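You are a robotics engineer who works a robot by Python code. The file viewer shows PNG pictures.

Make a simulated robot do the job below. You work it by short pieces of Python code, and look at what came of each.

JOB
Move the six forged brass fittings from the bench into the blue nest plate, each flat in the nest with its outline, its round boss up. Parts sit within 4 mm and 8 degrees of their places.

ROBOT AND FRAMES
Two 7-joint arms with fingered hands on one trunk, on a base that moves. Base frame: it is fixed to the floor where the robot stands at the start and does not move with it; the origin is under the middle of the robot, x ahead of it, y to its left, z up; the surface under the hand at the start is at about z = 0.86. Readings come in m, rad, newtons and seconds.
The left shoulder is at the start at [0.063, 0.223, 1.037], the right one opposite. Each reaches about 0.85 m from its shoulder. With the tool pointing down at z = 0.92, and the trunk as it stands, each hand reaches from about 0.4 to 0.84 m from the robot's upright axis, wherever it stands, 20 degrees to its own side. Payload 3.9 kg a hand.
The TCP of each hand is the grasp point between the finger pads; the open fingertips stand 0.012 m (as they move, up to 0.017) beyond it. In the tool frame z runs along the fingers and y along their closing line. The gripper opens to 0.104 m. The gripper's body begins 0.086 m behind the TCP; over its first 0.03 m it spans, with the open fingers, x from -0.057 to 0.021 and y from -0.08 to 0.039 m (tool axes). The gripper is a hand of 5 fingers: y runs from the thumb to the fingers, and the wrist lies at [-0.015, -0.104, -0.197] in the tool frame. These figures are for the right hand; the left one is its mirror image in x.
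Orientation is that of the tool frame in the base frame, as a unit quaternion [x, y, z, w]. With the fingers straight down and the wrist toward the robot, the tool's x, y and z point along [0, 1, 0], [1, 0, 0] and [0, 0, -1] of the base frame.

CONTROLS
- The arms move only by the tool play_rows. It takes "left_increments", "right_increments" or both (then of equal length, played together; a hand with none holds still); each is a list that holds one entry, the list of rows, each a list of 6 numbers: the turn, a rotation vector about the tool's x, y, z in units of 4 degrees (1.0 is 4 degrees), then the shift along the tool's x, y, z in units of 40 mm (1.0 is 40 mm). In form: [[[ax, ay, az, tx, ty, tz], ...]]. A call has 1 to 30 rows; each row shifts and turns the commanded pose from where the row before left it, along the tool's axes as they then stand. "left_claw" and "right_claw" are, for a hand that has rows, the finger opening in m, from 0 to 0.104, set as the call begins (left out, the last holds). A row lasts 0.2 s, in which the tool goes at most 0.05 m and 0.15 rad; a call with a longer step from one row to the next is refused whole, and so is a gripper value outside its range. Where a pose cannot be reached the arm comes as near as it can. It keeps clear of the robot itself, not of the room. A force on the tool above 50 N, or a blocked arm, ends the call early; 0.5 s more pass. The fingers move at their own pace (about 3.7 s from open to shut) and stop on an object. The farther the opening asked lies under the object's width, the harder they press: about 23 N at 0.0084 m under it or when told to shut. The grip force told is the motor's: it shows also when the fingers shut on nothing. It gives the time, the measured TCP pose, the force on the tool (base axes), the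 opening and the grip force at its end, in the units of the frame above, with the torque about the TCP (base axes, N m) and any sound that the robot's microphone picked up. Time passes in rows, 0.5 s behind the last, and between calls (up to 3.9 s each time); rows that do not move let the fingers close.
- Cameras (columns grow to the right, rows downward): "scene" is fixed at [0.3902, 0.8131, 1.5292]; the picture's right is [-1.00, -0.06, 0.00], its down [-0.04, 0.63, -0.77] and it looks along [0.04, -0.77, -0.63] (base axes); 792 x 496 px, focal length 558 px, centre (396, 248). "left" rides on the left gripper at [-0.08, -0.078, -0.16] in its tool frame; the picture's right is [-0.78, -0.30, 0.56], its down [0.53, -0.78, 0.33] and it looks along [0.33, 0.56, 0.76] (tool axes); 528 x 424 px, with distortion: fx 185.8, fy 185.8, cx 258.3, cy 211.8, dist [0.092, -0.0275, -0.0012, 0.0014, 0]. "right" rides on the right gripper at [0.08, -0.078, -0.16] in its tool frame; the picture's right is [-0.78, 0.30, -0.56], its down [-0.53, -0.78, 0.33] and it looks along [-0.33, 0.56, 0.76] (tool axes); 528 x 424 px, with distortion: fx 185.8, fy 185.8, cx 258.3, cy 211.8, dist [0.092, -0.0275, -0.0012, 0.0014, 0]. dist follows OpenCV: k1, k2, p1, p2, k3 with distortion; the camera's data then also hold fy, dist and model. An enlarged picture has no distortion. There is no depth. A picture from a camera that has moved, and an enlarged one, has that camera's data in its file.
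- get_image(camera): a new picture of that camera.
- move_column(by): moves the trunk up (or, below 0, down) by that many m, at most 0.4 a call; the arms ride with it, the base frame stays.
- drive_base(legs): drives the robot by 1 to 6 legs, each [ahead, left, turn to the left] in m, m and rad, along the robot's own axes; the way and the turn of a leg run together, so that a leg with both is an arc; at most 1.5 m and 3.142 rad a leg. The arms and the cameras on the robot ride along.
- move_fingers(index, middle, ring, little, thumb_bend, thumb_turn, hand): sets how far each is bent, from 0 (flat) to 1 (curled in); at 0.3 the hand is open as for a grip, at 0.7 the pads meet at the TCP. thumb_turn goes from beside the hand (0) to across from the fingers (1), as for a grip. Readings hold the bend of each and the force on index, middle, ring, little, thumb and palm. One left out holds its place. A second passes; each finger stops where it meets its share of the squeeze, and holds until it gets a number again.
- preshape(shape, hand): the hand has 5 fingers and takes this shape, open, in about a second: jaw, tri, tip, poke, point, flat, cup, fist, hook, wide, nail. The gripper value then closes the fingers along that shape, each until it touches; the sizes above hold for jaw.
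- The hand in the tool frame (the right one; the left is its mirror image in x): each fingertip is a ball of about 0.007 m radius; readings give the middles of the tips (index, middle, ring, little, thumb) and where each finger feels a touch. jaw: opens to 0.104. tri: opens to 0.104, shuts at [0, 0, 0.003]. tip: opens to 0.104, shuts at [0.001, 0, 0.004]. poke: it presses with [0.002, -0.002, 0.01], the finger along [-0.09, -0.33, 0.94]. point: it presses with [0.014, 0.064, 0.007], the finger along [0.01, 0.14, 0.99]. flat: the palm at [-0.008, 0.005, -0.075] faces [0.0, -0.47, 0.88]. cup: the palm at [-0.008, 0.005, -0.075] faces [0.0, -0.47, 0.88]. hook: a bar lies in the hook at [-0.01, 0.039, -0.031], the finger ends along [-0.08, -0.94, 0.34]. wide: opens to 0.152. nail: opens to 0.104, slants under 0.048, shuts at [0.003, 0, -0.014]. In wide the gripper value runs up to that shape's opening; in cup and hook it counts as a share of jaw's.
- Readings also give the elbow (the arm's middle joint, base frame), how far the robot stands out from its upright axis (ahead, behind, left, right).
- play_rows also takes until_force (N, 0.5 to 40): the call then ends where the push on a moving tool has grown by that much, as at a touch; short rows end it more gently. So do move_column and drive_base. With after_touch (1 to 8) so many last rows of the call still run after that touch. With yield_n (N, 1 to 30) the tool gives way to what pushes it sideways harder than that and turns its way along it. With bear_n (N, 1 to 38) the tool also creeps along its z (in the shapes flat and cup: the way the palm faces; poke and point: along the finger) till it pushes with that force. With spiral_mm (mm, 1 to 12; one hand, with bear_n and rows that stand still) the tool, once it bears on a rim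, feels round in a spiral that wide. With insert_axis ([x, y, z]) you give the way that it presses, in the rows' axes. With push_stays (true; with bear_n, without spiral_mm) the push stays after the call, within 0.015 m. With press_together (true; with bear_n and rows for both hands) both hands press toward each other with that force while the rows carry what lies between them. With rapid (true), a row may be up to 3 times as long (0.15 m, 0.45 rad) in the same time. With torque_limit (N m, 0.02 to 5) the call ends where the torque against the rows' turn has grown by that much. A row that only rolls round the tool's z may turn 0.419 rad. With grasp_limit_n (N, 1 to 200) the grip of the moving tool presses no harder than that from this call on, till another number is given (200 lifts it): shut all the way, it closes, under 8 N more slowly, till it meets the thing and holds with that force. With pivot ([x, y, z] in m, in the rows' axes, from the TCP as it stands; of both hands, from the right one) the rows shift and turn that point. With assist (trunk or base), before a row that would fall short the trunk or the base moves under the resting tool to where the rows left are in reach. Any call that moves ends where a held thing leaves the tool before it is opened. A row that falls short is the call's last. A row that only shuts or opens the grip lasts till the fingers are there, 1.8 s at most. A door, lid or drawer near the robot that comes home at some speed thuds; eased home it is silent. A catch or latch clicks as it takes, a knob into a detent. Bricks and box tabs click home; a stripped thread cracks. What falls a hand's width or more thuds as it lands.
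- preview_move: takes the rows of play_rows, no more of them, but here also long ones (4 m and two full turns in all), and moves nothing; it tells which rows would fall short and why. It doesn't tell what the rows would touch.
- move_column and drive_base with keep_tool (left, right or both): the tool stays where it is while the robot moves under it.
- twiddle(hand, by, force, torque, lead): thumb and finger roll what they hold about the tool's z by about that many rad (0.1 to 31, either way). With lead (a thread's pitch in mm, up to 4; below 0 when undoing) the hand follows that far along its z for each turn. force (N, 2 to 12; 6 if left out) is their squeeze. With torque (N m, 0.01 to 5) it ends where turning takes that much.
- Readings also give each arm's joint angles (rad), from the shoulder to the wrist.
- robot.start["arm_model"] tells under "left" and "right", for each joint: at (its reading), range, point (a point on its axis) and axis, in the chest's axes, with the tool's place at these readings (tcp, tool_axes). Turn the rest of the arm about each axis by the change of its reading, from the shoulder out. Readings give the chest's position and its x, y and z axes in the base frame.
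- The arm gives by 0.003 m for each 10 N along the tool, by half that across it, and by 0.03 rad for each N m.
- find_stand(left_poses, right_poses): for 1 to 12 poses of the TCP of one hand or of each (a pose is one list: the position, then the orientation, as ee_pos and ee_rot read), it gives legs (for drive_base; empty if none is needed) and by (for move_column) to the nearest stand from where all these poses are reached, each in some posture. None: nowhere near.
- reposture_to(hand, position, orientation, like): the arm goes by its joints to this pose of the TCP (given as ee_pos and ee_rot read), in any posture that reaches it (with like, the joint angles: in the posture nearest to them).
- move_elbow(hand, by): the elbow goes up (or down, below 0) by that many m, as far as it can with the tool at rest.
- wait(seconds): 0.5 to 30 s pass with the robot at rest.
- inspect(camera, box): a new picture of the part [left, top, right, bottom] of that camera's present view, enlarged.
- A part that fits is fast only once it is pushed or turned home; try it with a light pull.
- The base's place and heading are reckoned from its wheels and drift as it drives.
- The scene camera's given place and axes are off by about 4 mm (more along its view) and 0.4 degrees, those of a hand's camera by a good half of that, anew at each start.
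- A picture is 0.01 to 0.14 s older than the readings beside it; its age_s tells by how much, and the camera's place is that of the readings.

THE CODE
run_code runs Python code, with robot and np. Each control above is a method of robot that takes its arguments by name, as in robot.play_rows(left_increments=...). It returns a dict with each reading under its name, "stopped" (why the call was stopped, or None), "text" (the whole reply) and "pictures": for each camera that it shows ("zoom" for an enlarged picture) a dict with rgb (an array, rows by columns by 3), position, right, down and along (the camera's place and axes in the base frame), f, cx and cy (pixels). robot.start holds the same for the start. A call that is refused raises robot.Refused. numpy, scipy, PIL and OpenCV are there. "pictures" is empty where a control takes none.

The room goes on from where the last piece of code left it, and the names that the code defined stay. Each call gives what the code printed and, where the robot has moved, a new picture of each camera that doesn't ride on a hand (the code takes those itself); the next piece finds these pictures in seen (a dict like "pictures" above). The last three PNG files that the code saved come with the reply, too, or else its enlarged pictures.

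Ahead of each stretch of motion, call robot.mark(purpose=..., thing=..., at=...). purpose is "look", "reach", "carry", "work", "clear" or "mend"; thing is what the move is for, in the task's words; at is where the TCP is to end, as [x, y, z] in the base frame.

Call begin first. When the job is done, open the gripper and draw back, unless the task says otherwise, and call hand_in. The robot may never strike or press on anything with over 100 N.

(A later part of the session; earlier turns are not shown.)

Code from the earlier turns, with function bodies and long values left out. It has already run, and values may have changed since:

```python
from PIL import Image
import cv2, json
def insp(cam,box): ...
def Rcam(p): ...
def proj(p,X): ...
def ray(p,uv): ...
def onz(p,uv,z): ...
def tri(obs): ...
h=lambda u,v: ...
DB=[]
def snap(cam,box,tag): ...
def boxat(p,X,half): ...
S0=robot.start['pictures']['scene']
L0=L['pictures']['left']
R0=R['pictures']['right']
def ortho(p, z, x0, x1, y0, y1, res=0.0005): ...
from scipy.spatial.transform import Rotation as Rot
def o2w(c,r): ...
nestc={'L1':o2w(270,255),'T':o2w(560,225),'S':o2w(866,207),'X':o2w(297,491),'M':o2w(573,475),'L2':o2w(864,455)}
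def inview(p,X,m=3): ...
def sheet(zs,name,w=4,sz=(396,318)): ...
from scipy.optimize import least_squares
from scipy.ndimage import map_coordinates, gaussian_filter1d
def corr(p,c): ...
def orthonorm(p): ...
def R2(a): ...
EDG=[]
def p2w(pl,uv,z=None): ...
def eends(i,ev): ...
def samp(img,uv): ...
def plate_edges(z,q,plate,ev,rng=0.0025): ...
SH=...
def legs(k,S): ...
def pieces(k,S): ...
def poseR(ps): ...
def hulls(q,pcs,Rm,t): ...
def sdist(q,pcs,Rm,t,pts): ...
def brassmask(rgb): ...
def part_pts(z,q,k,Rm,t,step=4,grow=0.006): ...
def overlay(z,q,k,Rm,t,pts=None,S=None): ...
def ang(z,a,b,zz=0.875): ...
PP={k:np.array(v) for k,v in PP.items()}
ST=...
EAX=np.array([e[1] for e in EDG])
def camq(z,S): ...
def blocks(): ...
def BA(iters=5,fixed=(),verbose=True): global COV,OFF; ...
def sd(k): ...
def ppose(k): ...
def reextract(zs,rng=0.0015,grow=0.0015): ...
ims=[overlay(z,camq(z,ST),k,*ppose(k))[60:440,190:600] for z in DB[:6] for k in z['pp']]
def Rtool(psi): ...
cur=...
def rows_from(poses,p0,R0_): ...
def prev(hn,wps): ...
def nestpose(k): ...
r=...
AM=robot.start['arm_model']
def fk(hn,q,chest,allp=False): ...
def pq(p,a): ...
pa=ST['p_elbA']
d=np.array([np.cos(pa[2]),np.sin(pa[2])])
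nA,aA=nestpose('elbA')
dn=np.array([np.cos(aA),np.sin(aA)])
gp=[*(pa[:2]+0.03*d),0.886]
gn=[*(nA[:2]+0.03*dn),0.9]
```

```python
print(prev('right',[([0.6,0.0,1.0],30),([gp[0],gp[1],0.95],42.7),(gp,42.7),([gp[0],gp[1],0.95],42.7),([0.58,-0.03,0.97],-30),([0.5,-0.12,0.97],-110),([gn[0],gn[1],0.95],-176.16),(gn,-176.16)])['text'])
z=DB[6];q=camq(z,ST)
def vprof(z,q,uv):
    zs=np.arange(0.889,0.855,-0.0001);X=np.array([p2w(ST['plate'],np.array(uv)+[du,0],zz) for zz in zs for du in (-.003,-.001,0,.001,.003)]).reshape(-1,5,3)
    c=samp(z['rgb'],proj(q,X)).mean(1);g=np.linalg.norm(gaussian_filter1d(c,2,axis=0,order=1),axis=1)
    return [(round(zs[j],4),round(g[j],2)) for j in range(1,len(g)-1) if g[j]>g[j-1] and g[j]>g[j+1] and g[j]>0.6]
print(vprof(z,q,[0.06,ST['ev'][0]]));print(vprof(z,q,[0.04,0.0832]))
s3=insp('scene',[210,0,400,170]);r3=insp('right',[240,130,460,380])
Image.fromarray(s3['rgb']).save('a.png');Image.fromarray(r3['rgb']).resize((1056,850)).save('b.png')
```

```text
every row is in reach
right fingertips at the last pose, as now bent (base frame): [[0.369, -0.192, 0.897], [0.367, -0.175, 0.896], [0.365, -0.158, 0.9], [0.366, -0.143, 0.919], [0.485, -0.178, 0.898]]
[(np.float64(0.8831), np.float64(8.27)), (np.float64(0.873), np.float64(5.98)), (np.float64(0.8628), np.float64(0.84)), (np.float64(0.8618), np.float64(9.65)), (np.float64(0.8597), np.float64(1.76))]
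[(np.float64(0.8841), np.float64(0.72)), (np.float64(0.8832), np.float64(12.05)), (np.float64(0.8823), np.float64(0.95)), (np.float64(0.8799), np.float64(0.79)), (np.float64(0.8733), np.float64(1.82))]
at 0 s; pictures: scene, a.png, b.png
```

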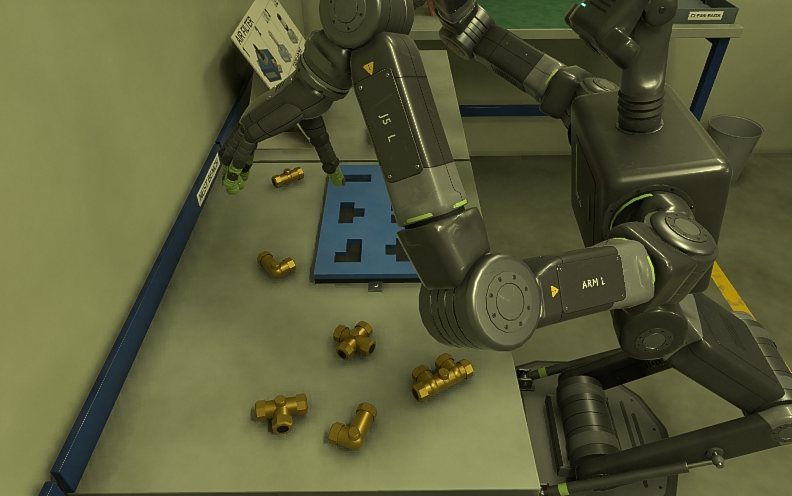

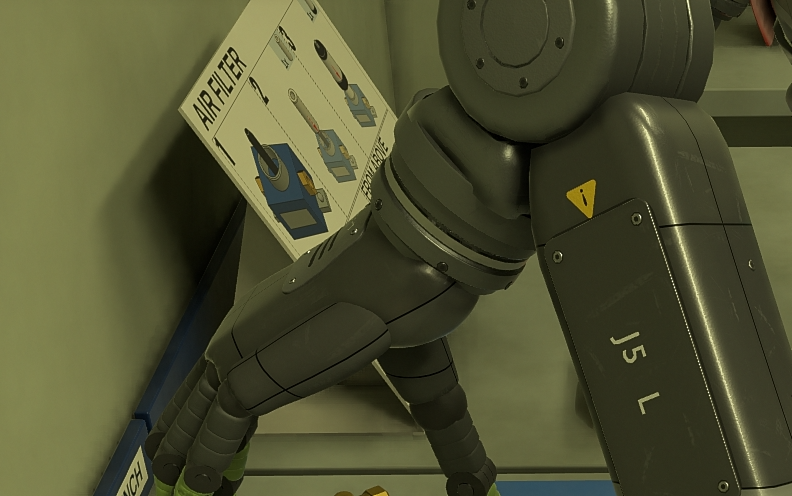

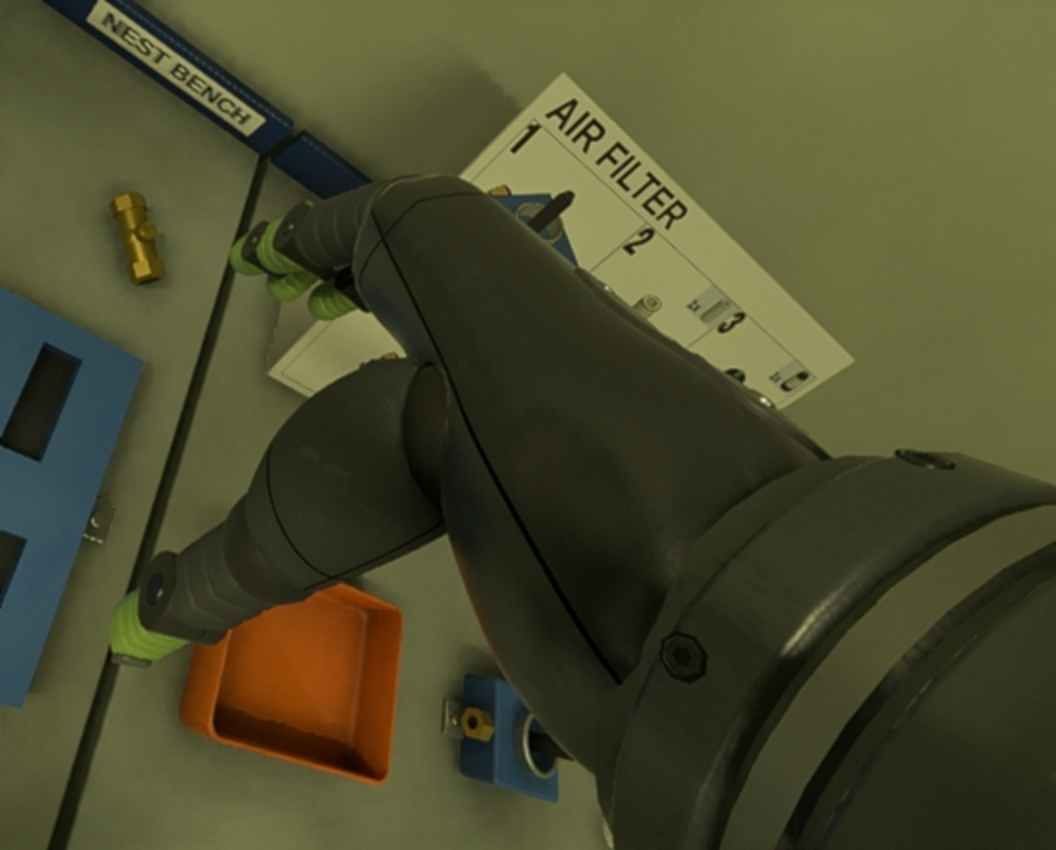

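```python
qs=corr(s3,ST['cc_scene']);qr=corr(r3,ST['cc_right'])
print('sign top',tri([(qs,(178,108)),(qr,h(564,71))]),'sign foot',onz(qr,h(268,374),0.87))
print('rail',tri([(qs,(137,417)),(qr,h(296,135))]),onz(qr,h(262,158),0.8615))
print('tray',onz(qr,h(214,738),0.90),onz(qr,h(385,780),0.90),onz(qr,h(400,608),0.9),'fixture',onz(qr,h(445,718),0.865),onz(qr,h(540,745),0.92))
LAST=dict(robot.start)
def upd(r):
    for k,v in r.items():
        if k not in('pictures',): LAST[k]=v
    return r
def meas(hn): return np.array(LAST[hn+'_ee_pos']),Rot.from_quat(LAST[hn+'_ee_rot']).as_matrix()
def yaw_of(Rm): return np.degrees(np.arctan2(Rm[1,1],Rm[0,1]))
def show(hn,r=None):
    p,Rm=meas(hn)
    print('t',LAST['time_s'],'stopped',LAST['stopped'],'| pos',p,'yaw %.2f'%yaw_of(Rm),'zax',Rm[:,2],'| cmd',cur[hn][0],'%.2f'%yaw_of(cur[hn][1]))
    print('  F',LAST[hn+'_contact_force'],'T',LAST[hn+'_torque'],'w',LAST[hn+'_gripper_width'],'grip',LAST[hn+'_finger_force'],LAST[hn+'_finger forces'])
    print('  tips',LAST[hn+'_fingertips'],'\n  q',LAST[hn+'_joint angles'],'elbow',LAST[hn+'_elbow'],'chest',LAST['chest position'],LAST['robot x, y, heading'])
def path(wps,vmax=0.04,wmax=7.5,blend=0.04,ease=2.0):
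    # wps: [x,y,z,yaw deg]; rounded corners, eased ends; returns samples per row
    W=np.array(wps,float);pts=[W[0]]
    for i in range(1,len(W)-1):
        a,b,c=W[i-1],W[i],W[i+1];la=np.linalg.norm((b-a)[:3]);lc=np.linalg.norm((c-b)[:3])
        A=b+(a-b)*min(0.5,blend/max(la,1e-6));C=b+(c-b)*min(0.5,blend/max(lc,1e-6))
        for t in np.linspace(0,1,15): pts.append((1-t)**2*A+2*t*(1-t)*b+t*t*C)
    pts.append(W[-1]);pts=np.array(pts);d=np.diff(pts,axis=0)
    s=np.r_[0,np.cumsum(np.maximum(np.linalg.norm(d[:,:3],axis=1)/vmax,np.abs(d[:,3])/wmax))]
    n=1
    while True:
        i=np.arange(n);v=np.minimum(1,np.minimum(i+1,n-i)/(ease+1))
        if v.sum()>=s[-1]: break
        n+=1
    u=np.cumsum(v)/v.sum()*s[-1]
    return np.stack([np.interp(u,s,pts[:,k]) for k in range(4)],-1)
YAW={'left':0.,'right':0.}
TILT={'left':np.zeros(3),'right':np.zeros(3)}
def mkposes(hn,wps,tilt=None,**kw):
    P=path([[*cur[hn][0],YAW[hn]]]+[list(w) for w in wps],**kw);t0=TILT[hn];t1=t0 if tilt is None else np.array(tilt,float)
    return [(p[:3].copy(),Rtool(np.radians(p[3]))@Rot.from_rotvec(t0+(t1-t0)*(i+1)/len(P)).as_matrix()) for i,p in enumerate(P)],t1
def go(hn,wps,claw=None,dry=False,tilt=None,opts={},hold=0,**kw):
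    poses,t1=mkposes(hn,wps,tilt,**kw);rows=rows_from(poses,*cur[hn])+[[0.]*6]*hold
    if dry: return len(rows),robot.preview_move(**{hn+'_increments':[rows if len(rows)<=30 else rows_from(poses[1::2]+poses[-1:],*cur[hn])]})['text']
    for i in range(0,len(rows),30):
        a={hn+'_increments':[rows[i:i+30]],**opts}
        if claw is not None and i==0: a[hn+'_claw']=claw
        r=upd(robot.play_rows(**a))
        if r['stopped']: break
    cur[hn]=poses[-1];YAW[hn]=wps[-1][3];TILT[hn]=t1
    if r['stopped']: print(r['text'])
    show(hn);return r
ps=ST['p_str'];psi=np.degrees(ps[2])-90
print(go('right',[[ps[0],ps[1],0.97,psi],[ps[0],ps[1],0.935,psi]],dry=True))
```

```text
sign top (array([ 0.8037, -0.3442,  1.1251]), array([0.4, 0.4])) sign foot [ 0.6497 -0.3513  0.87  ]
rail (array([ 0.8604, -0.2868,  0.9055]), array([2.5, 2.5])) [ 0.8525 -0.2806  0.8615]
tray [ 0.4064 -0.3701  0.9   ] [ 0.4186 -0.5088  0.9   ] [ 0.5233 -0.5004  0.9   ] fixture [ 0.4741 -0.6011  0.865 ] [ 0.4756 -0.6411  0.92  ]
(10, 'every row is in reach\nright fingertips at the last pose, as now bent (base frame): [[0.726, -0.245, 0.933], [0.714, -0.257, 0.932], [0.701, -0.268, 0.936], [0.689, -0.276, 0.955], [0.645, -0.161, 0.934]]')
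at 0 s; pictures: scene
```

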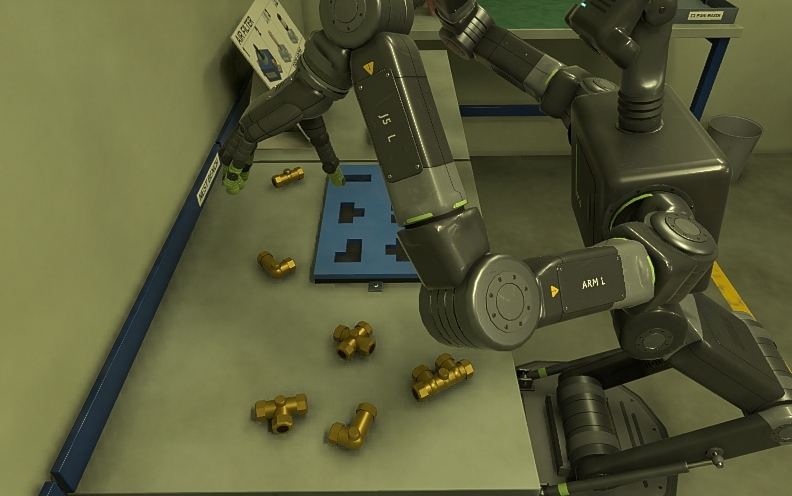

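```python
Rt=Rtool(np.radians(psi));g=np.array([ps[0],ps[1],0.885])+Rt[:,0]*0.0025
robot.mark(purpose='reach',thing='straight brass fitting',at=[float(v) for v in g])
upd(robot.preshape(shape='tri',hand='right'));show('right')
r=go('right',[[g[0],g[1],0.97,psi],[g[0],g[1],0.93,psi]],claw=0.05)
def look(hn):
    p=robot.get_image(camera=hn)['pictures'][hn];return p
p=look('right');Image.fromarray(p['rgb']).resize((1056,848)).save('a.png')
z=snap('right',boxat(p,[ps[0],ps[1],0.89],60),'t1');z['what']='str';orthonorm(z)
Image.fromarray(overlay(z,camq(z,ST),'str',*ppose('str'))).resize((1056,848)).save('b.png')
print(r['pictures'].keys())
```

```text
t 0.9 stopped None | pos [ 0.481  -0.1916  1.1193] yaw 0.00 zax [-0.0042  0.0014 -1.    ] | cmd [ 0.4808 -0.1916  1.1193] 0.00
  F [-0.4, 1.0, 0.6] T [-0.05, -0.02, 0.01] w 0.1019 grip 0.1 [0.1, 0.0, 0.0, 0.0, 0.1, 0.0]
  tips [[0.0093, 0.058, 0.0034], [-0.009, 0.0597, 0.0038], [-0.0251, -0.0077, -0.0498], [-0.0361, -0.0109, -0.0564], [0.0004, -0.0595, 0.002]] 
  q [2.037, 0.719, -0.958, 1.82, -1.761, 1.983, -2.164] elbow [0.3079, -0.4297, 1.122] chest [0.0272, 0.0, 1.0444] [0.0018, -0.0031, -0.0]
t 4.2 stopped None | pos [ 0.6867 -0.2037  0.9302] yaw -48.78 zax [ 0.0033 -0.003  -1.    ] | cmd [ 0.687  -0.2033  0.93  ] -48.95
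  F [-0.8, 0.7, 0.8] T [-0.05, -0.04, 0.0] w 0.049 grip 0.0 [0.0, 0.0, 0.0, 0.0, 0.0, 0.1]
  tips [[0.0085, 0.0322, 0.0043], [-0.009, 0.0321, 0.0041], [-0.0252, -0.007, -0.0549], [-0.0373, -0.0087, -0.0616], [0.0001, -0.032, 0.003]] 
  q [1.929, 0.386, -1.573, 1.138, -2.11, 1.691, -1.613] elbow [0.3682, -0.3288, 1.0884] chest [0.0266, -0.0, 1.0446] [0.0018, -0.0031, -0.0]
dict_keys([])
at 4 s; pictures: scene, a.png, b.png
```

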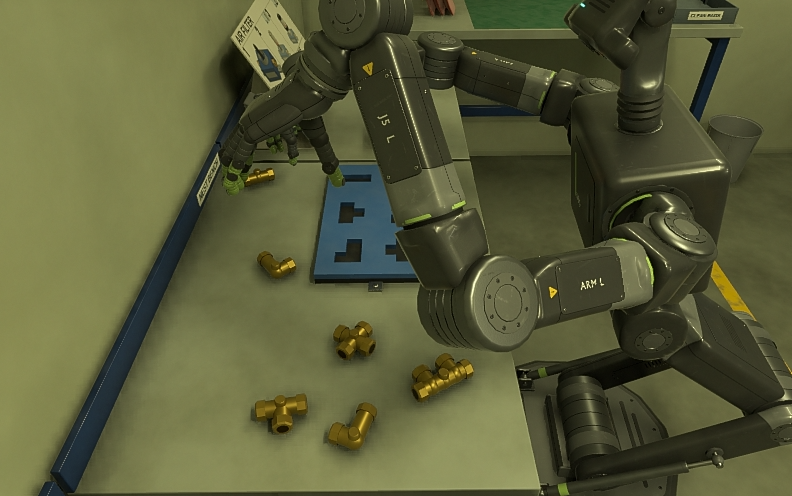

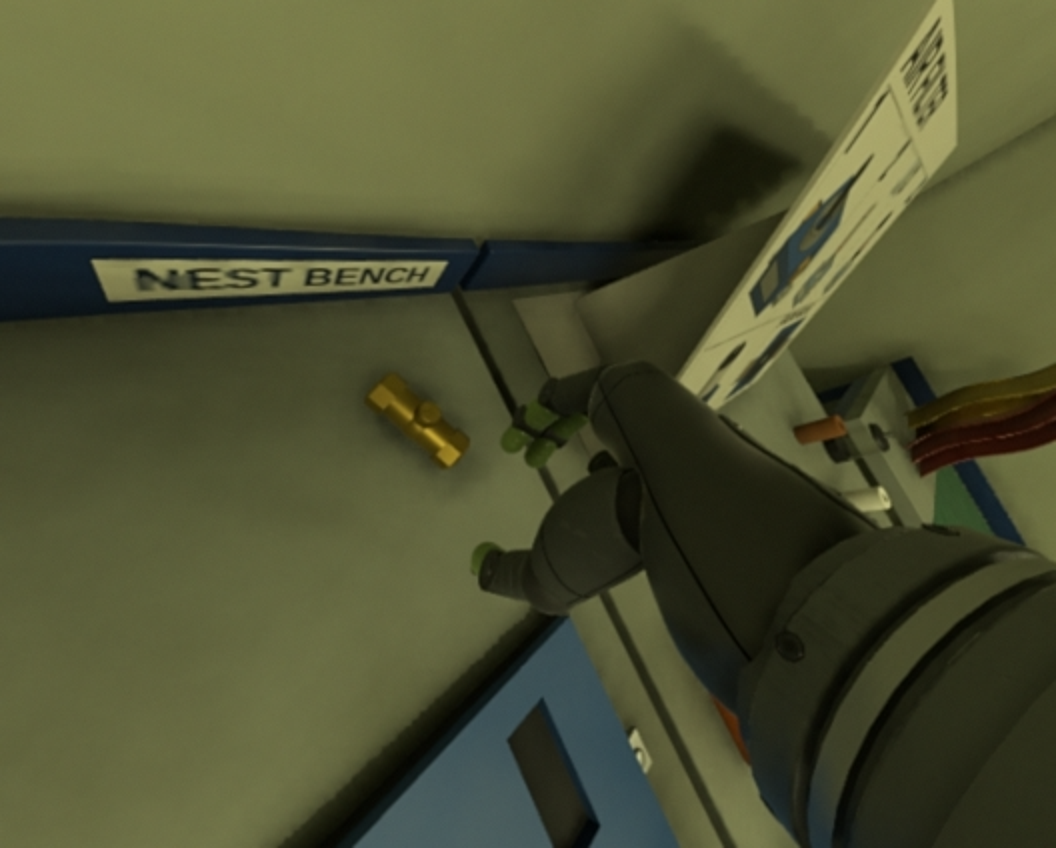

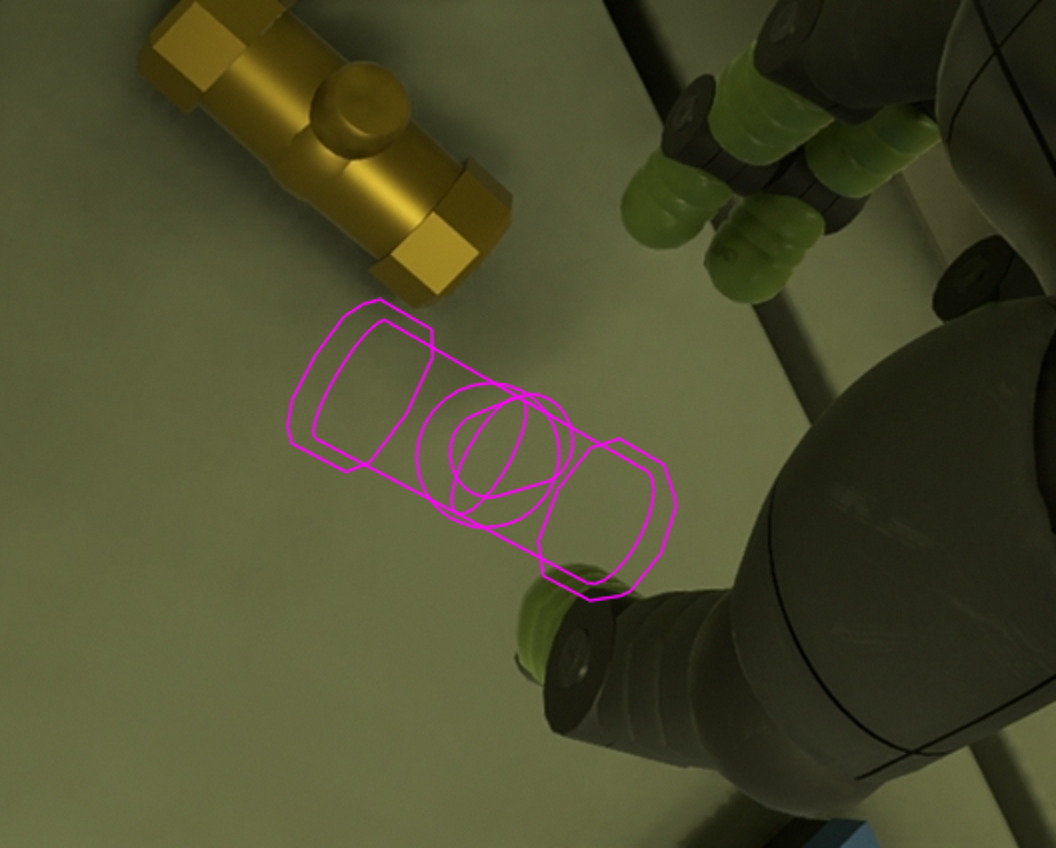

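```python
print(r['text'])
def fitpart(zs,k,x0,zax=None,grows=(0.02,0.004,0.001)):
    x=np.array(x0,float);pcs=pieces(k,SH);zax=ST['zax'][0] if zax is None else zax
    for gr in grows:
        P=[part_pts(z,camq(z,ST),k,poseR([0,0,0,x[2]]),np.array([x[0],x[1],zax]),grow=gr) for z in zs]
        f=lambda d:np.concatenate([sdist(camq(z,ST),pcs,poseR([0,0,0,x[2]+d[2]*.03]),np.array([x[0]+d[0]*.001,x[1]+d[1]*.001,zax]),pts) for z,pts in zip(zs,P) if len(pts)])
        s=least_squares(f,np.zeros(3),loss='soft_l1',f_scale=1.0,diff_step=None);x=x+s.x*[.001,.001,.03]
    return x,np.median(np.abs(s.fun)),[len(p) for p in P]
def snapat(cam,X,half,tag,what,p=None,keep=True):
    p=p or (S0 if cam=='scene' else look(cam))
    z=snap(cam,boxat(p,X,half),tag);z['what']=what;orthonorm(z)
    if not keep: DB.pop()
    return z
DB.pop()
b=onz(camq(z,ST),h(362,100),0.892);print(b)
za=snapat('right',[b[0],b[1],0.875],45,'t1','str',p);zb=snapat('scene',[b[0],b[1],0.875],41,'t1','str')
print(fitpart([za],'str',[b[0],b[1],0.5]),fitpart([zb],'str',[b[0],b[1],0.5]))
for k in PP:
    if k!='str':
        zz=snapat('scene',ppose(k)[1],41,'t1',k,keep=False);print(k,ST['p_'+k],fitpart([zz],k,ST['p_'+k]))
sheet([za,zb],'a.png',w=2,sz=(700,500))
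```

```text
time_s: 4.2
left_ee_pos: [0.551, 0.2481, 1.1598]
left_ee_rot: [0.707, 0.707, -0.001, 0.0]
left_contact_force: [-0.4, -0.7, 0.6]
left_torque: [-0.01, 0.01, -0.01]
left_gripper_width: 0.1034
left_finger_force: 0.0
left_shape: jaw
left_bend: [0.3, 0.3, 0.3, 0.3, 0.3, 0.97]
left_finger forces: [0.0, 0.1, 0.0, 0.0, 0.0, 0.0]
left_fingertips: [[-0.0061, 0.0577, 0.0028], [0.0117, 0.059, 0.0033], [0.028, 0.06, 0.0001], [0.0429, 0.0567, -0.0189], [0.0004, -0.0587, 0.0025]]
left_joint angles: [1.997, 0.618, -0.794, 1.44, 1.133, -2.019, 0.59]
left_elbow: [0.3282, 0.4005, 1.1133]
right_ee_pos: [0.6867, -0.2037, 0.9302]
right_ee_rot: [0.936, 0.352, 0.001, 0.002]
right_contact_force: [-0.8, 0.7, 0.8]
right_torque: [-0.05, -0.04, 0.0]
right_gripper_width: 0.049
right_finger_force: 0.0
right_shape: tri
right_bend: [0.51, 0.51, 0.95, 0.96, 0.5, 1.0]
right_finger forces: [0.0, 0.0, 0.0, 0.0, 0.0, 0.1]
right_fingertips: [[0.0085, 0.0322, 0.0043], [-0.009, 0.0321, 0.0041], [-0.0252, -0.007, -0.0549], [-0.0373, -0.0087, -0.0616], [0.0001, -0.032, 0.003]]
right_joint angles: [1.929, 0.386, -1.573, 1.138, -2.11, 1.691, -1.613]
right_elbow: [0.3682, -0.3288, 1.0884]
right joints allow a turn about the tool's z of: [0.698, -1.222]
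trunk travel left (down, up): [-0.163, 0.228]
robot x, y, heading: [0.0018, -0.0031, -0.0]
stands out: [0.735, 0.427, 0.482, 0.395]
chest position: [0.0266, -0.0, 1.0446]
chest axes: [[0.9822, -0.0001, -0.1879], [0.0, 1.0, -0.0005], [0.1879, 0.0005, 0.9822]]
[ 0.7495 -0.1983  0.892 ]
(array([ 0.7489, -0.1996,  0.5259]), np.float64(0.70892212935793), [151]) (array([ 0.7496, -0.2016,  0.5141]), np.float64(0.32648347736167693), [95])
elbA [ 0.6403  0.0978 -0.826 ] (array([ 0.6404,  0.0978, -0.831 ]), np.float64(0.4310487629989814), [144])
cross [ 0.4875  0.2472 -2.0698] (array([ 0.4875,  0.2472, -2.0696]), np.float64(0.2876880371662569), [214])
tee [0.5722 0.3713 0.2545] (array([0.5722, 0.3713, 0.2542]), np.float64(0.5438678676984523), [259])
elbB [ 0.468   0.4135 -1.8521] (array([ 0.468 ,  0.4135, -1.8519]), np.float64(0.4318601370368782), [230])
mani [ 0.354   0.3138 -2.5424] (array([ 0.354 ,  0.3138, -2.5433]), np.float64(0.3853059356991082), [283])
at 4 s; pictures: a.png
```

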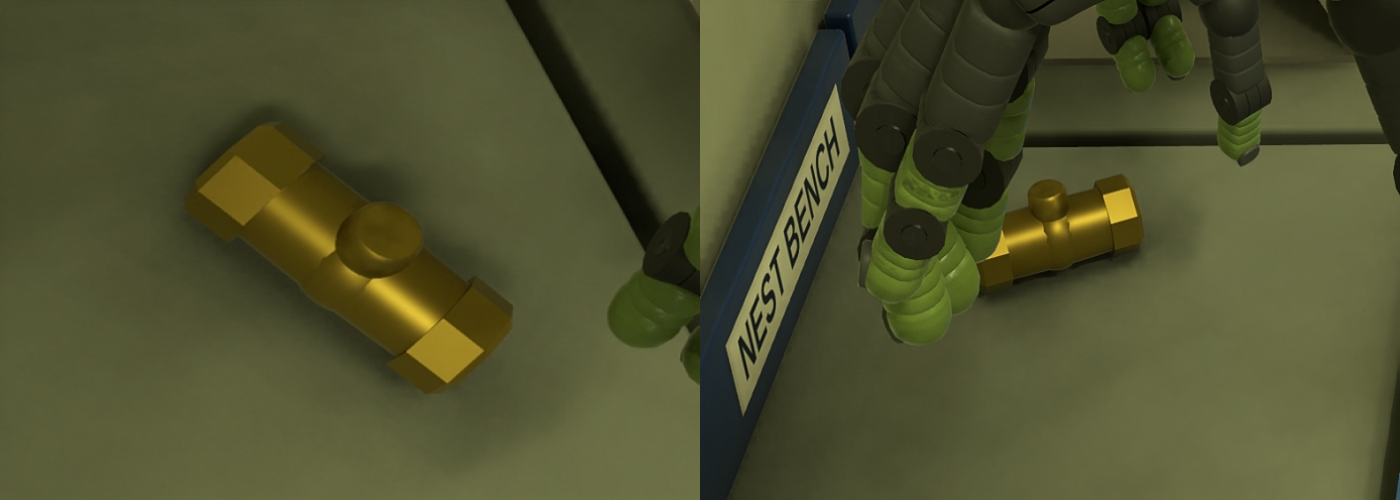

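```python
_legs=legs
def legs(k,S): return _legs(k.split('#')[0],S)
def retire(k):
    n=k+'#%d'%sum(1 for s in ST if s.startswith('p_'+k+'#'));ST['p_'+n]=ST['p_'+k].copy()
    for z in DB:
        if k in z.get('pp',{}): z['pp'][n]=z['pp'].pop(k)
retire('str');ST['p_str']=np.array([0.749,-0.2,0.52])
za['pp']={'str':None};zb['pp']={'str':None}
zc=snapat('right',[0.56,-0.2,0.883],55,'t1','S',p)
reextract([za,zb,zc],0.003,0.003);BA(5,verbose=False);reextract([za,zb,zc],0.002,0.001);BA(4,verbose=False)
def rep(tags):
    print([(name[0][0],name[2],float(np.median(np.abs(f(ST))).round(2)),len(f(ST))) for f,ks,rob,w,name in blocks() if rob and name[1] in tags])
    for k in ST:
        if k not in('ev','sh') and '#' not in k and (not k.startswith('n_') or k.split('_')[-1] in tags): print(k,ST[k],sd(k))
rep(['t1'])
ps=ST['p_str'];psi=np.degrees(ps[2])-90
print(go('right',[[ps[0],ps[1],0.925,psi],[ps[0],ps[1],0.882,psi]],dry=True))
pm,Rm=meas('right');print((p['position']-pm)@Rm,(R0['position']-np.array(robot.start['right_ee_pos']))@Rot.from_quat(robot.start['right_ee_rot']).as_matrix(),(camq(za,ST)['position']-pm)@Rm)
```

```text
[('r', 'str', 0.54, 151), ('s', 'str', 0.33, 94), ('r', 'plate', 0.16, 114)]
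cc_scene [-0.0018 -0.0052  0.002   0.0025  0.0041  0.0105] [0.0005 0.0011 0.001  0.0016 0.0014 0.0022]
cc_left [-0.0009 -0.0016 -0.0008  0.0013 -0.0021  0.0024] [0.0016 0.0015 0.0014 0.0012 0.0011 0.0011]
cc_right [-0.0005 -0.002   0.0014  0.0001 -0.0032 -0.0036] [0.0014 0.0013 0.0013 0.001  0.0008 0.0011]
plate [ 0.4815 -0.0723  0.0681  0.884 ] [0.0012 0.0013 0.0014 0.0014]
zax [0.875] [0.0014]
p_elbA [ 0.6409  0.0987 -0.8254] [0.0009 0.001  0.0062]
p_cross [ 0.4882  0.2476 -2.0686] [0.001  0.0012 0.0042]
p_tee [0.5726 0.3715 0.256 ] [0.0011 0.0014 0.0048]
p_elbB [ 0.4686  0.4135 -1.8509] [0.0011 0.0015 0.0053]
p_mani [ 0.3549  0.3139 -2.5414] [0.0011 0.0014 0.0032]
p_str [ 0.7504 -0.1998  0.5261] [0.0007 0.0007 0.008 ]
n_right_t1 [ 0.      0.0001 -0.      0.0001 -0.      0.0001] [0.0008 0.0008 0.0007 0.0003 0.0003 0.0003]
(5, 'every row is in reach\nright fingertips at the last pose, as now bent (base frame): [[0.773, -0.223, 0.879], [0.757, -0.232, 0.879], [0.724, -0.207, 0.938], [0.714, -0.211, 0.945], [0.733, -0.172, 0.88]]')
[ 0.0789 -0.0788 -0.1601] [ 0.0799 -0.0771 -0.1576] [ 0.0817 -0.0782 -0.164 ]
at 4 s; pictures: scene, 446_zoom.png
```

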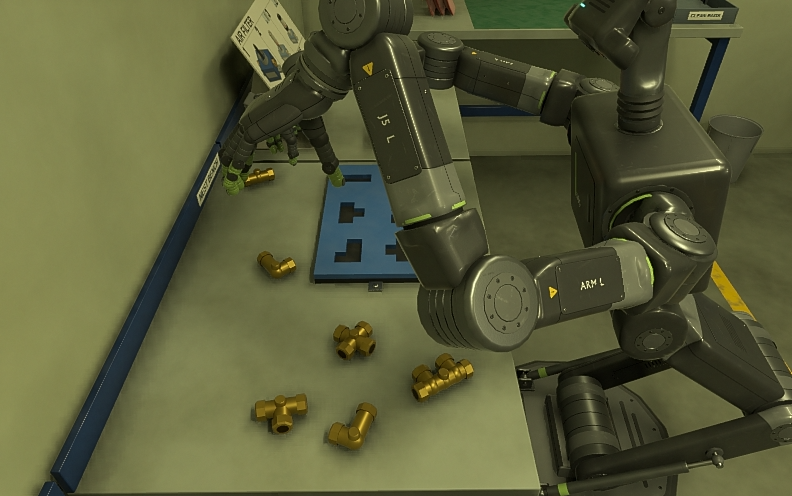

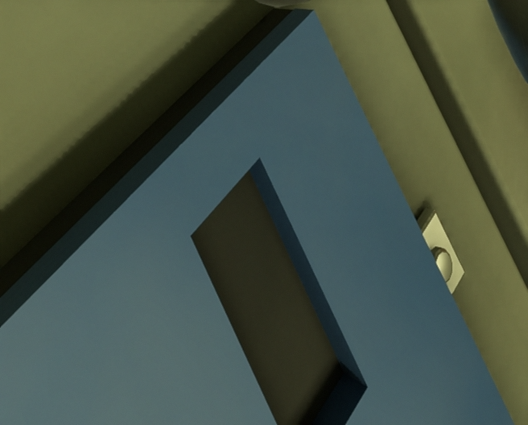

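```python
pl=look('left')
def intool(p,pm,Rm): return (p['position']-pm)@Rm, Rot.from_matrix((Rcam(p)@Rm).T).as_rotvec()
print(L0['position'],pl['position'],Rot.from_matrix(Rcam(pl).T@Rcam(L0)).as_rotvec())
for hn,a,b in(('left',L0,pl),('right',R0,p)):
    print(hn,intool(a,np.array(robot.start[hn+'_ee_pos']),Rot.from_quat(robot.start[hn+'_ee_rot']).as_matrix()),intool(b,*meas(hn)))
zs=[snapat('left',[*nestc[k],0.884],55,'t1',k,pl) for k in('L1','X')]
ST['n_left_t1']=np.zeros(6);reextract(zs,0.004)
def locate(zs,sig=(0.01,0.005)):
    pl=ST['plate']
    def f(c):
        o=[]
        for z in zs:
            q=corr(corr(z,ST['cc_'+z['cam']]),c*0.001);pe=z['pe'];i=pe[:,0].astype(int)
            u=(onz(q,pe[:,1:],pl[3])[:,:2]-pl[:2])@R2(pl[2]);o.append((u[np.arange(len(i)),EAX[i]]-ST['ev'][i])/0.0002)
        return np.r_[np.concatenate(o),c[:3]*.001/sig[0],c[3:]*.001/sig[1]]
    s=least_squares(f,np.zeros(6),loss='soft_l1');return s.x*.001,np.median(np.abs(s.fun))
c,m=locate(zs);print(c,m)
q1=corr(corr(zs[0],ST['cc_left']),c);q0=camq(DB[16],ST);print(q1['position']-q0['position'],Rot.from_matrix(Rcam(q1).T@Rcam(q0)).as_rotvec())
```

```text
[0.4733 0.1659 1.3189] [0.4735 0.1657 1.3202] [0.0007 0.0018 0.0009]
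left (array([-0.0819, -0.0776, -0.1586]), array([-0.6743, -0.6724, -2.5061])) (array([-0.0826, -0.0777, -0.1602]), array([-0.6749, -0.6696, -2.5069]))
right (array([ 0.0799, -0.0771, -0.1576]), array([-0.6748,  0.6734,  2.5071])) (array([ 0.0789, -0.0788, -0.1601]), array([-0.6744,  0.6729,  2.5059]))
[-0.001   0.0009  0.0012  0.     -0.0005  0.0018] 0.11281373250249423
[0.0015 0.0001 0.0001] [0.0008 0.0035 0.0002]
at 4 s; pictures: 450_zoom.png, 451_zoom.png
```

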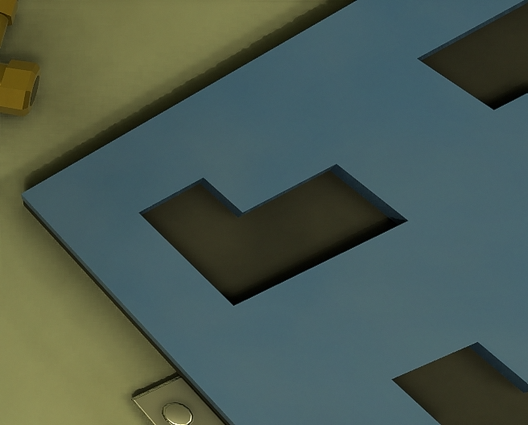

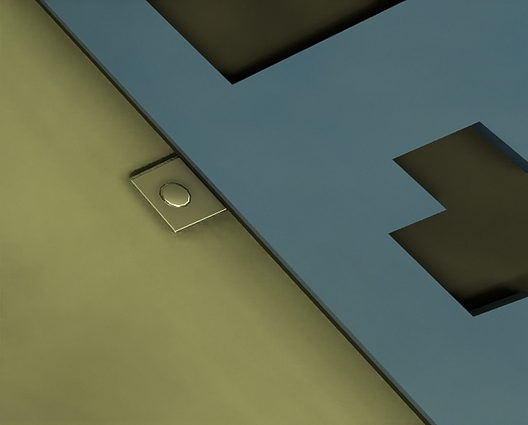

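```python
_blocks=blocks
def blocks():
    B=_blocks();out=[]
    for b in B:
        if isinstance(b[4],str) and b[4].startswith('n_'):
            k=b[4];b=(lambda S,k=k:S[k]/0.001,[k],False,1,k)
        out.append(b)
    return out
BA(4,verbose=False);rep(['t1'])
ps=ST['p_str'];psi=np.degrees(ps[2])-90;zg=ST['zax'][0]+0.0062
robot.mark(purpose='reach',thing='straight brass fitting',at=[float(ps[0]),float(ps[1]),float(zg)])
r=go('right',[[ps[0],ps[1],0.925,psi],[ps[0],ps[1],zg,psi]],vmax=0.02,blend=0.02)
p=look('right');za=snapat('right',[ps[0],ps[1],0.878],48,'t2','str',p);zb=snapat('scene',[ps[0],ps[1],0.875],41,'t2','str',keep=False)
sheet([overlay(za,camq(za,ST),'str',*ppose('str')),zb],'a.png',w=2,sz=(750,560))
```

```text
[('r', 'str', 0.59, 151), ('s', 'str', 0.34, 94), ('r', 'plate', 0.15, 114), ('l', 'plate', 0.06, 202), ('l', 'plate', 0.07, 126)]
cc_scene [-0.0017 -0.0047  0.0024  0.0028  0.0041  0.0098] [0.0005 0.0012 0.0011 0.0017 0.0014 0.0025]
cc_left [-0.0007 -0.0014  0.      0.0012 -0.0015  0.0021] [0.0015 0.0016 0.0015 0.0013 0.0012 0.0012]
cc_right [-0.001  -0.0016  0.0016  0.0004 -0.0023 -0.0035] [0.0015 0.0014 0.0014 0.0011 0.0011 0.0012]
plate [ 0.4805 -0.0725  0.0675  0.8842] [0.0015 0.0014 0.0015 0.0015]
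zax [0.8752] [0.0016]
p_elbA [ 0.6402  0.0985 -0.826 ] [0.0012 0.0011 0.0062]
p_cross [ 0.4875  0.2477 -2.0693] [0.0012 0.0013 0.0042]
p_tee [0.572  0.3716 0.2553] [0.0012 0.0015 0.0049]
p_elbB [ 0.4679  0.4137 -1.8516] [0.0013 0.0016 0.0053]
p_mani [ 0.3542  0.3141 -2.542 ] [0.0013 0.0014 0.0033]
p_str [ 0.7496 -0.2003  0.5256] [0.0013 0.0012 0.0081]
n_right_t1 [ 0.      0.0001  0.      0.0004 -0.0003  0.    ] [0.001  0.001  0.0009 0.0008 0.0009 0.0008]
n_left_t1 [ 0.0001 -0.0002  0.0001  0.0003 -0.0001  0.0009] [0.0009 0.0009 0.0009 0.0007 0.0007 0.0007]
t 6.8 stopped None | pos [ 0.7478 -0.2012  0.8821] yaw -59.73 zax [ 0.003  -0.0033 -1.    ] | cmd [ 0.7496 -0.2003  0.8814] -59.88
  F [-0.8, 0.1, -0.2] T [0.01, 0.04, 0.03] w 0.049 grip 0.0 [0.0, 0.1, 0.1, 0.1, 0.0, 0.0]
  tips [[0.0085, 0.0322, 0.0043], [-0.009, 0.0321, 0.0041], [-0.0252, -0.007, -0.0549], [-0.0373, -0.0087, -0.0616], [0.0001, -0.032, 0.003]] 
  q [1.838, 0.017, -1.618, 0.389, -2.142, 1.52, -1.726] elbow [0.3868, -0.2072, 1.061] chest [0.0269, 0.0003, 1.0446] [0.0018, -0.0031, -0.0]
at 7 s; pictures: scene, a.png
```

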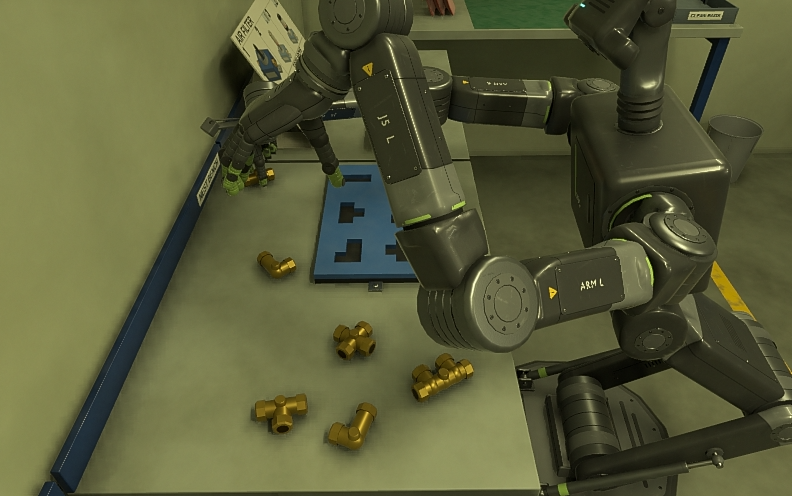

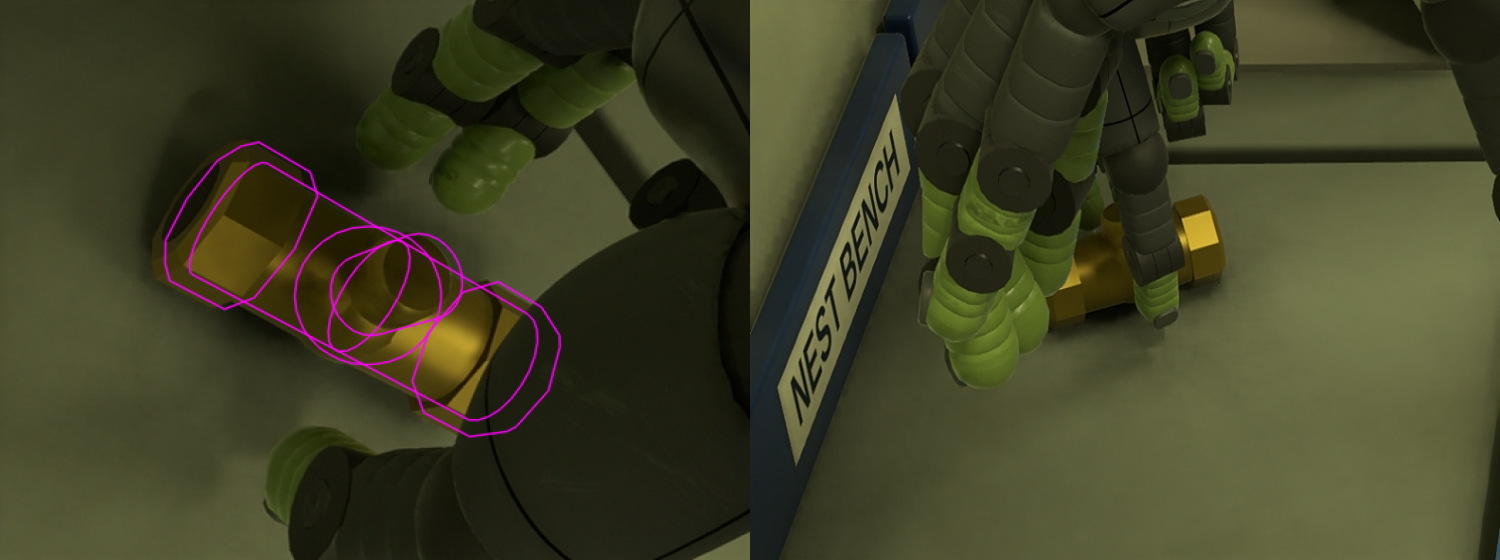

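```python
def brassmask(rgb):
    f=cv2.GaussianBlur(rgb.astype(np.float32),(0,0),0.9); r,g,b=f[...,0],f[...,1],f[...,2]
    return (r>g*1.10)&(r-b>0.5*r)&(r>24)
za['pp']={'str':None};ST['n_right_t2']=np.zeros(6)
reextract([za],0.003,0.003);BA(4,verbose=False);reextract([za],0.002,0.0008);BA(4,verbose=False);rep(['t2'])
im0=overlay(za,camq(za,ST),'str',*ppose('str'),za['pp']['str'])
def grip(hn,n=12,w=0.0):
    r=upd(robot.play_rows(**{hn+'_increments':[[[0.]*6]],hn+'_claw':w,'grasp_limit_n':n}));show(hn);return r
r=grip('right');print([l for l in r['text'].split('\n') if 'touch' in l or 'sound' in l])
p=look('right');za=snapat('right',[ps[0],ps[1],0.878],48,'t3','str',p,keep=False)
sheet([im0,overlay(za,camq(za,ST),'str',*ppose('str'))],'a.png',w=2,sz=(750,600))
```

```text
[('r', 'str', 0.58, 123)]
cc_scene [-0.0017 -0.0048  0.0022  0.0027  0.0046  0.009 ] [0.0005 0.0012 0.001  0.0016 0.0014 0.0026]
cc_left [-0.0007 -0.0015 -0.0002  0.0011 -0.0015  0.0024] [0.0015 0.0016 0.0015 0.0013 0.0012 0.0011]
cc_right [-0.001  -0.0017  0.0015  0.0006 -0.0026 -0.0034] [0.0015 0.0014 0.0014 0.0011 0.001  0.0011]
plate [ 0.4809 -0.0725  0.0676  0.8836] [0.0014 0.0014 0.0014 0.0015]
zax [0.8745] [0.0015]
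p_elbA [ 0.6407  0.0987 -0.8261] [0.001  0.0011 0.0062]
p_cross [ 0.4878  0.248  -2.0691] [0.0011 0.0014 0.0042]
p_tee [0.5724 0.372  0.2554] [0.0011 0.0016 0.0049]
p_elbB [ 0.4682  0.4142 -1.8511] [0.0012 0.0017 0.0053]
p_mani [ 0.3543  0.3145 -2.5419] [0.0012 0.0015 0.0032]
p_str [ 0.7503 -0.2004  0.5253] [0.0011 0.0011 0.0052]
n_right_t2 [ 0.      0.0002 -0.      0.0009 -0.0002 -0.0003] [0.001  0.001  0.001  0.0007 0.0007 0.0009]
t 8.9 stopped None | pos [ 0.7478 -0.2014  0.8822] yaw -59.73 zax [ 0.003  -0.0033 -1.    ] | cmd [ 0.7496 -0.2003  0.8814] -59.88
  F [0.6, -0.1, -0.3] T [-0.02, -0.03, 0.0] w 0.0219 grip 11.8 [4.1, 5.4, 0.0, 0.1, 9.1, 0.1]
  tips [[0.0074, 0.0174, 0.0039], [-0.0084, 0.0167, 0.0041], [-0.0251, -0.0066, -0.0612], [-0.0362, -0.0084, -0.0675], [-0.0003, -0.0172, 0.0015]] 
  q [1.838, 0.017, -1.618, 0.387, -2.142, 1.52, -1.728] elbow [0.3868, -0.2072, 1.061] chest [0.0268, 0.0005, 1.0446] [0.0018, -0.0031, -0.0]
['right_touch: [[0.0074, 0.0117, 0.0047], [-0.0096, 0.0131, 0.0043], -, -, [0.0, -0.0122, 0.0041]]']
at 9 s; pictures: scene, a.png
```

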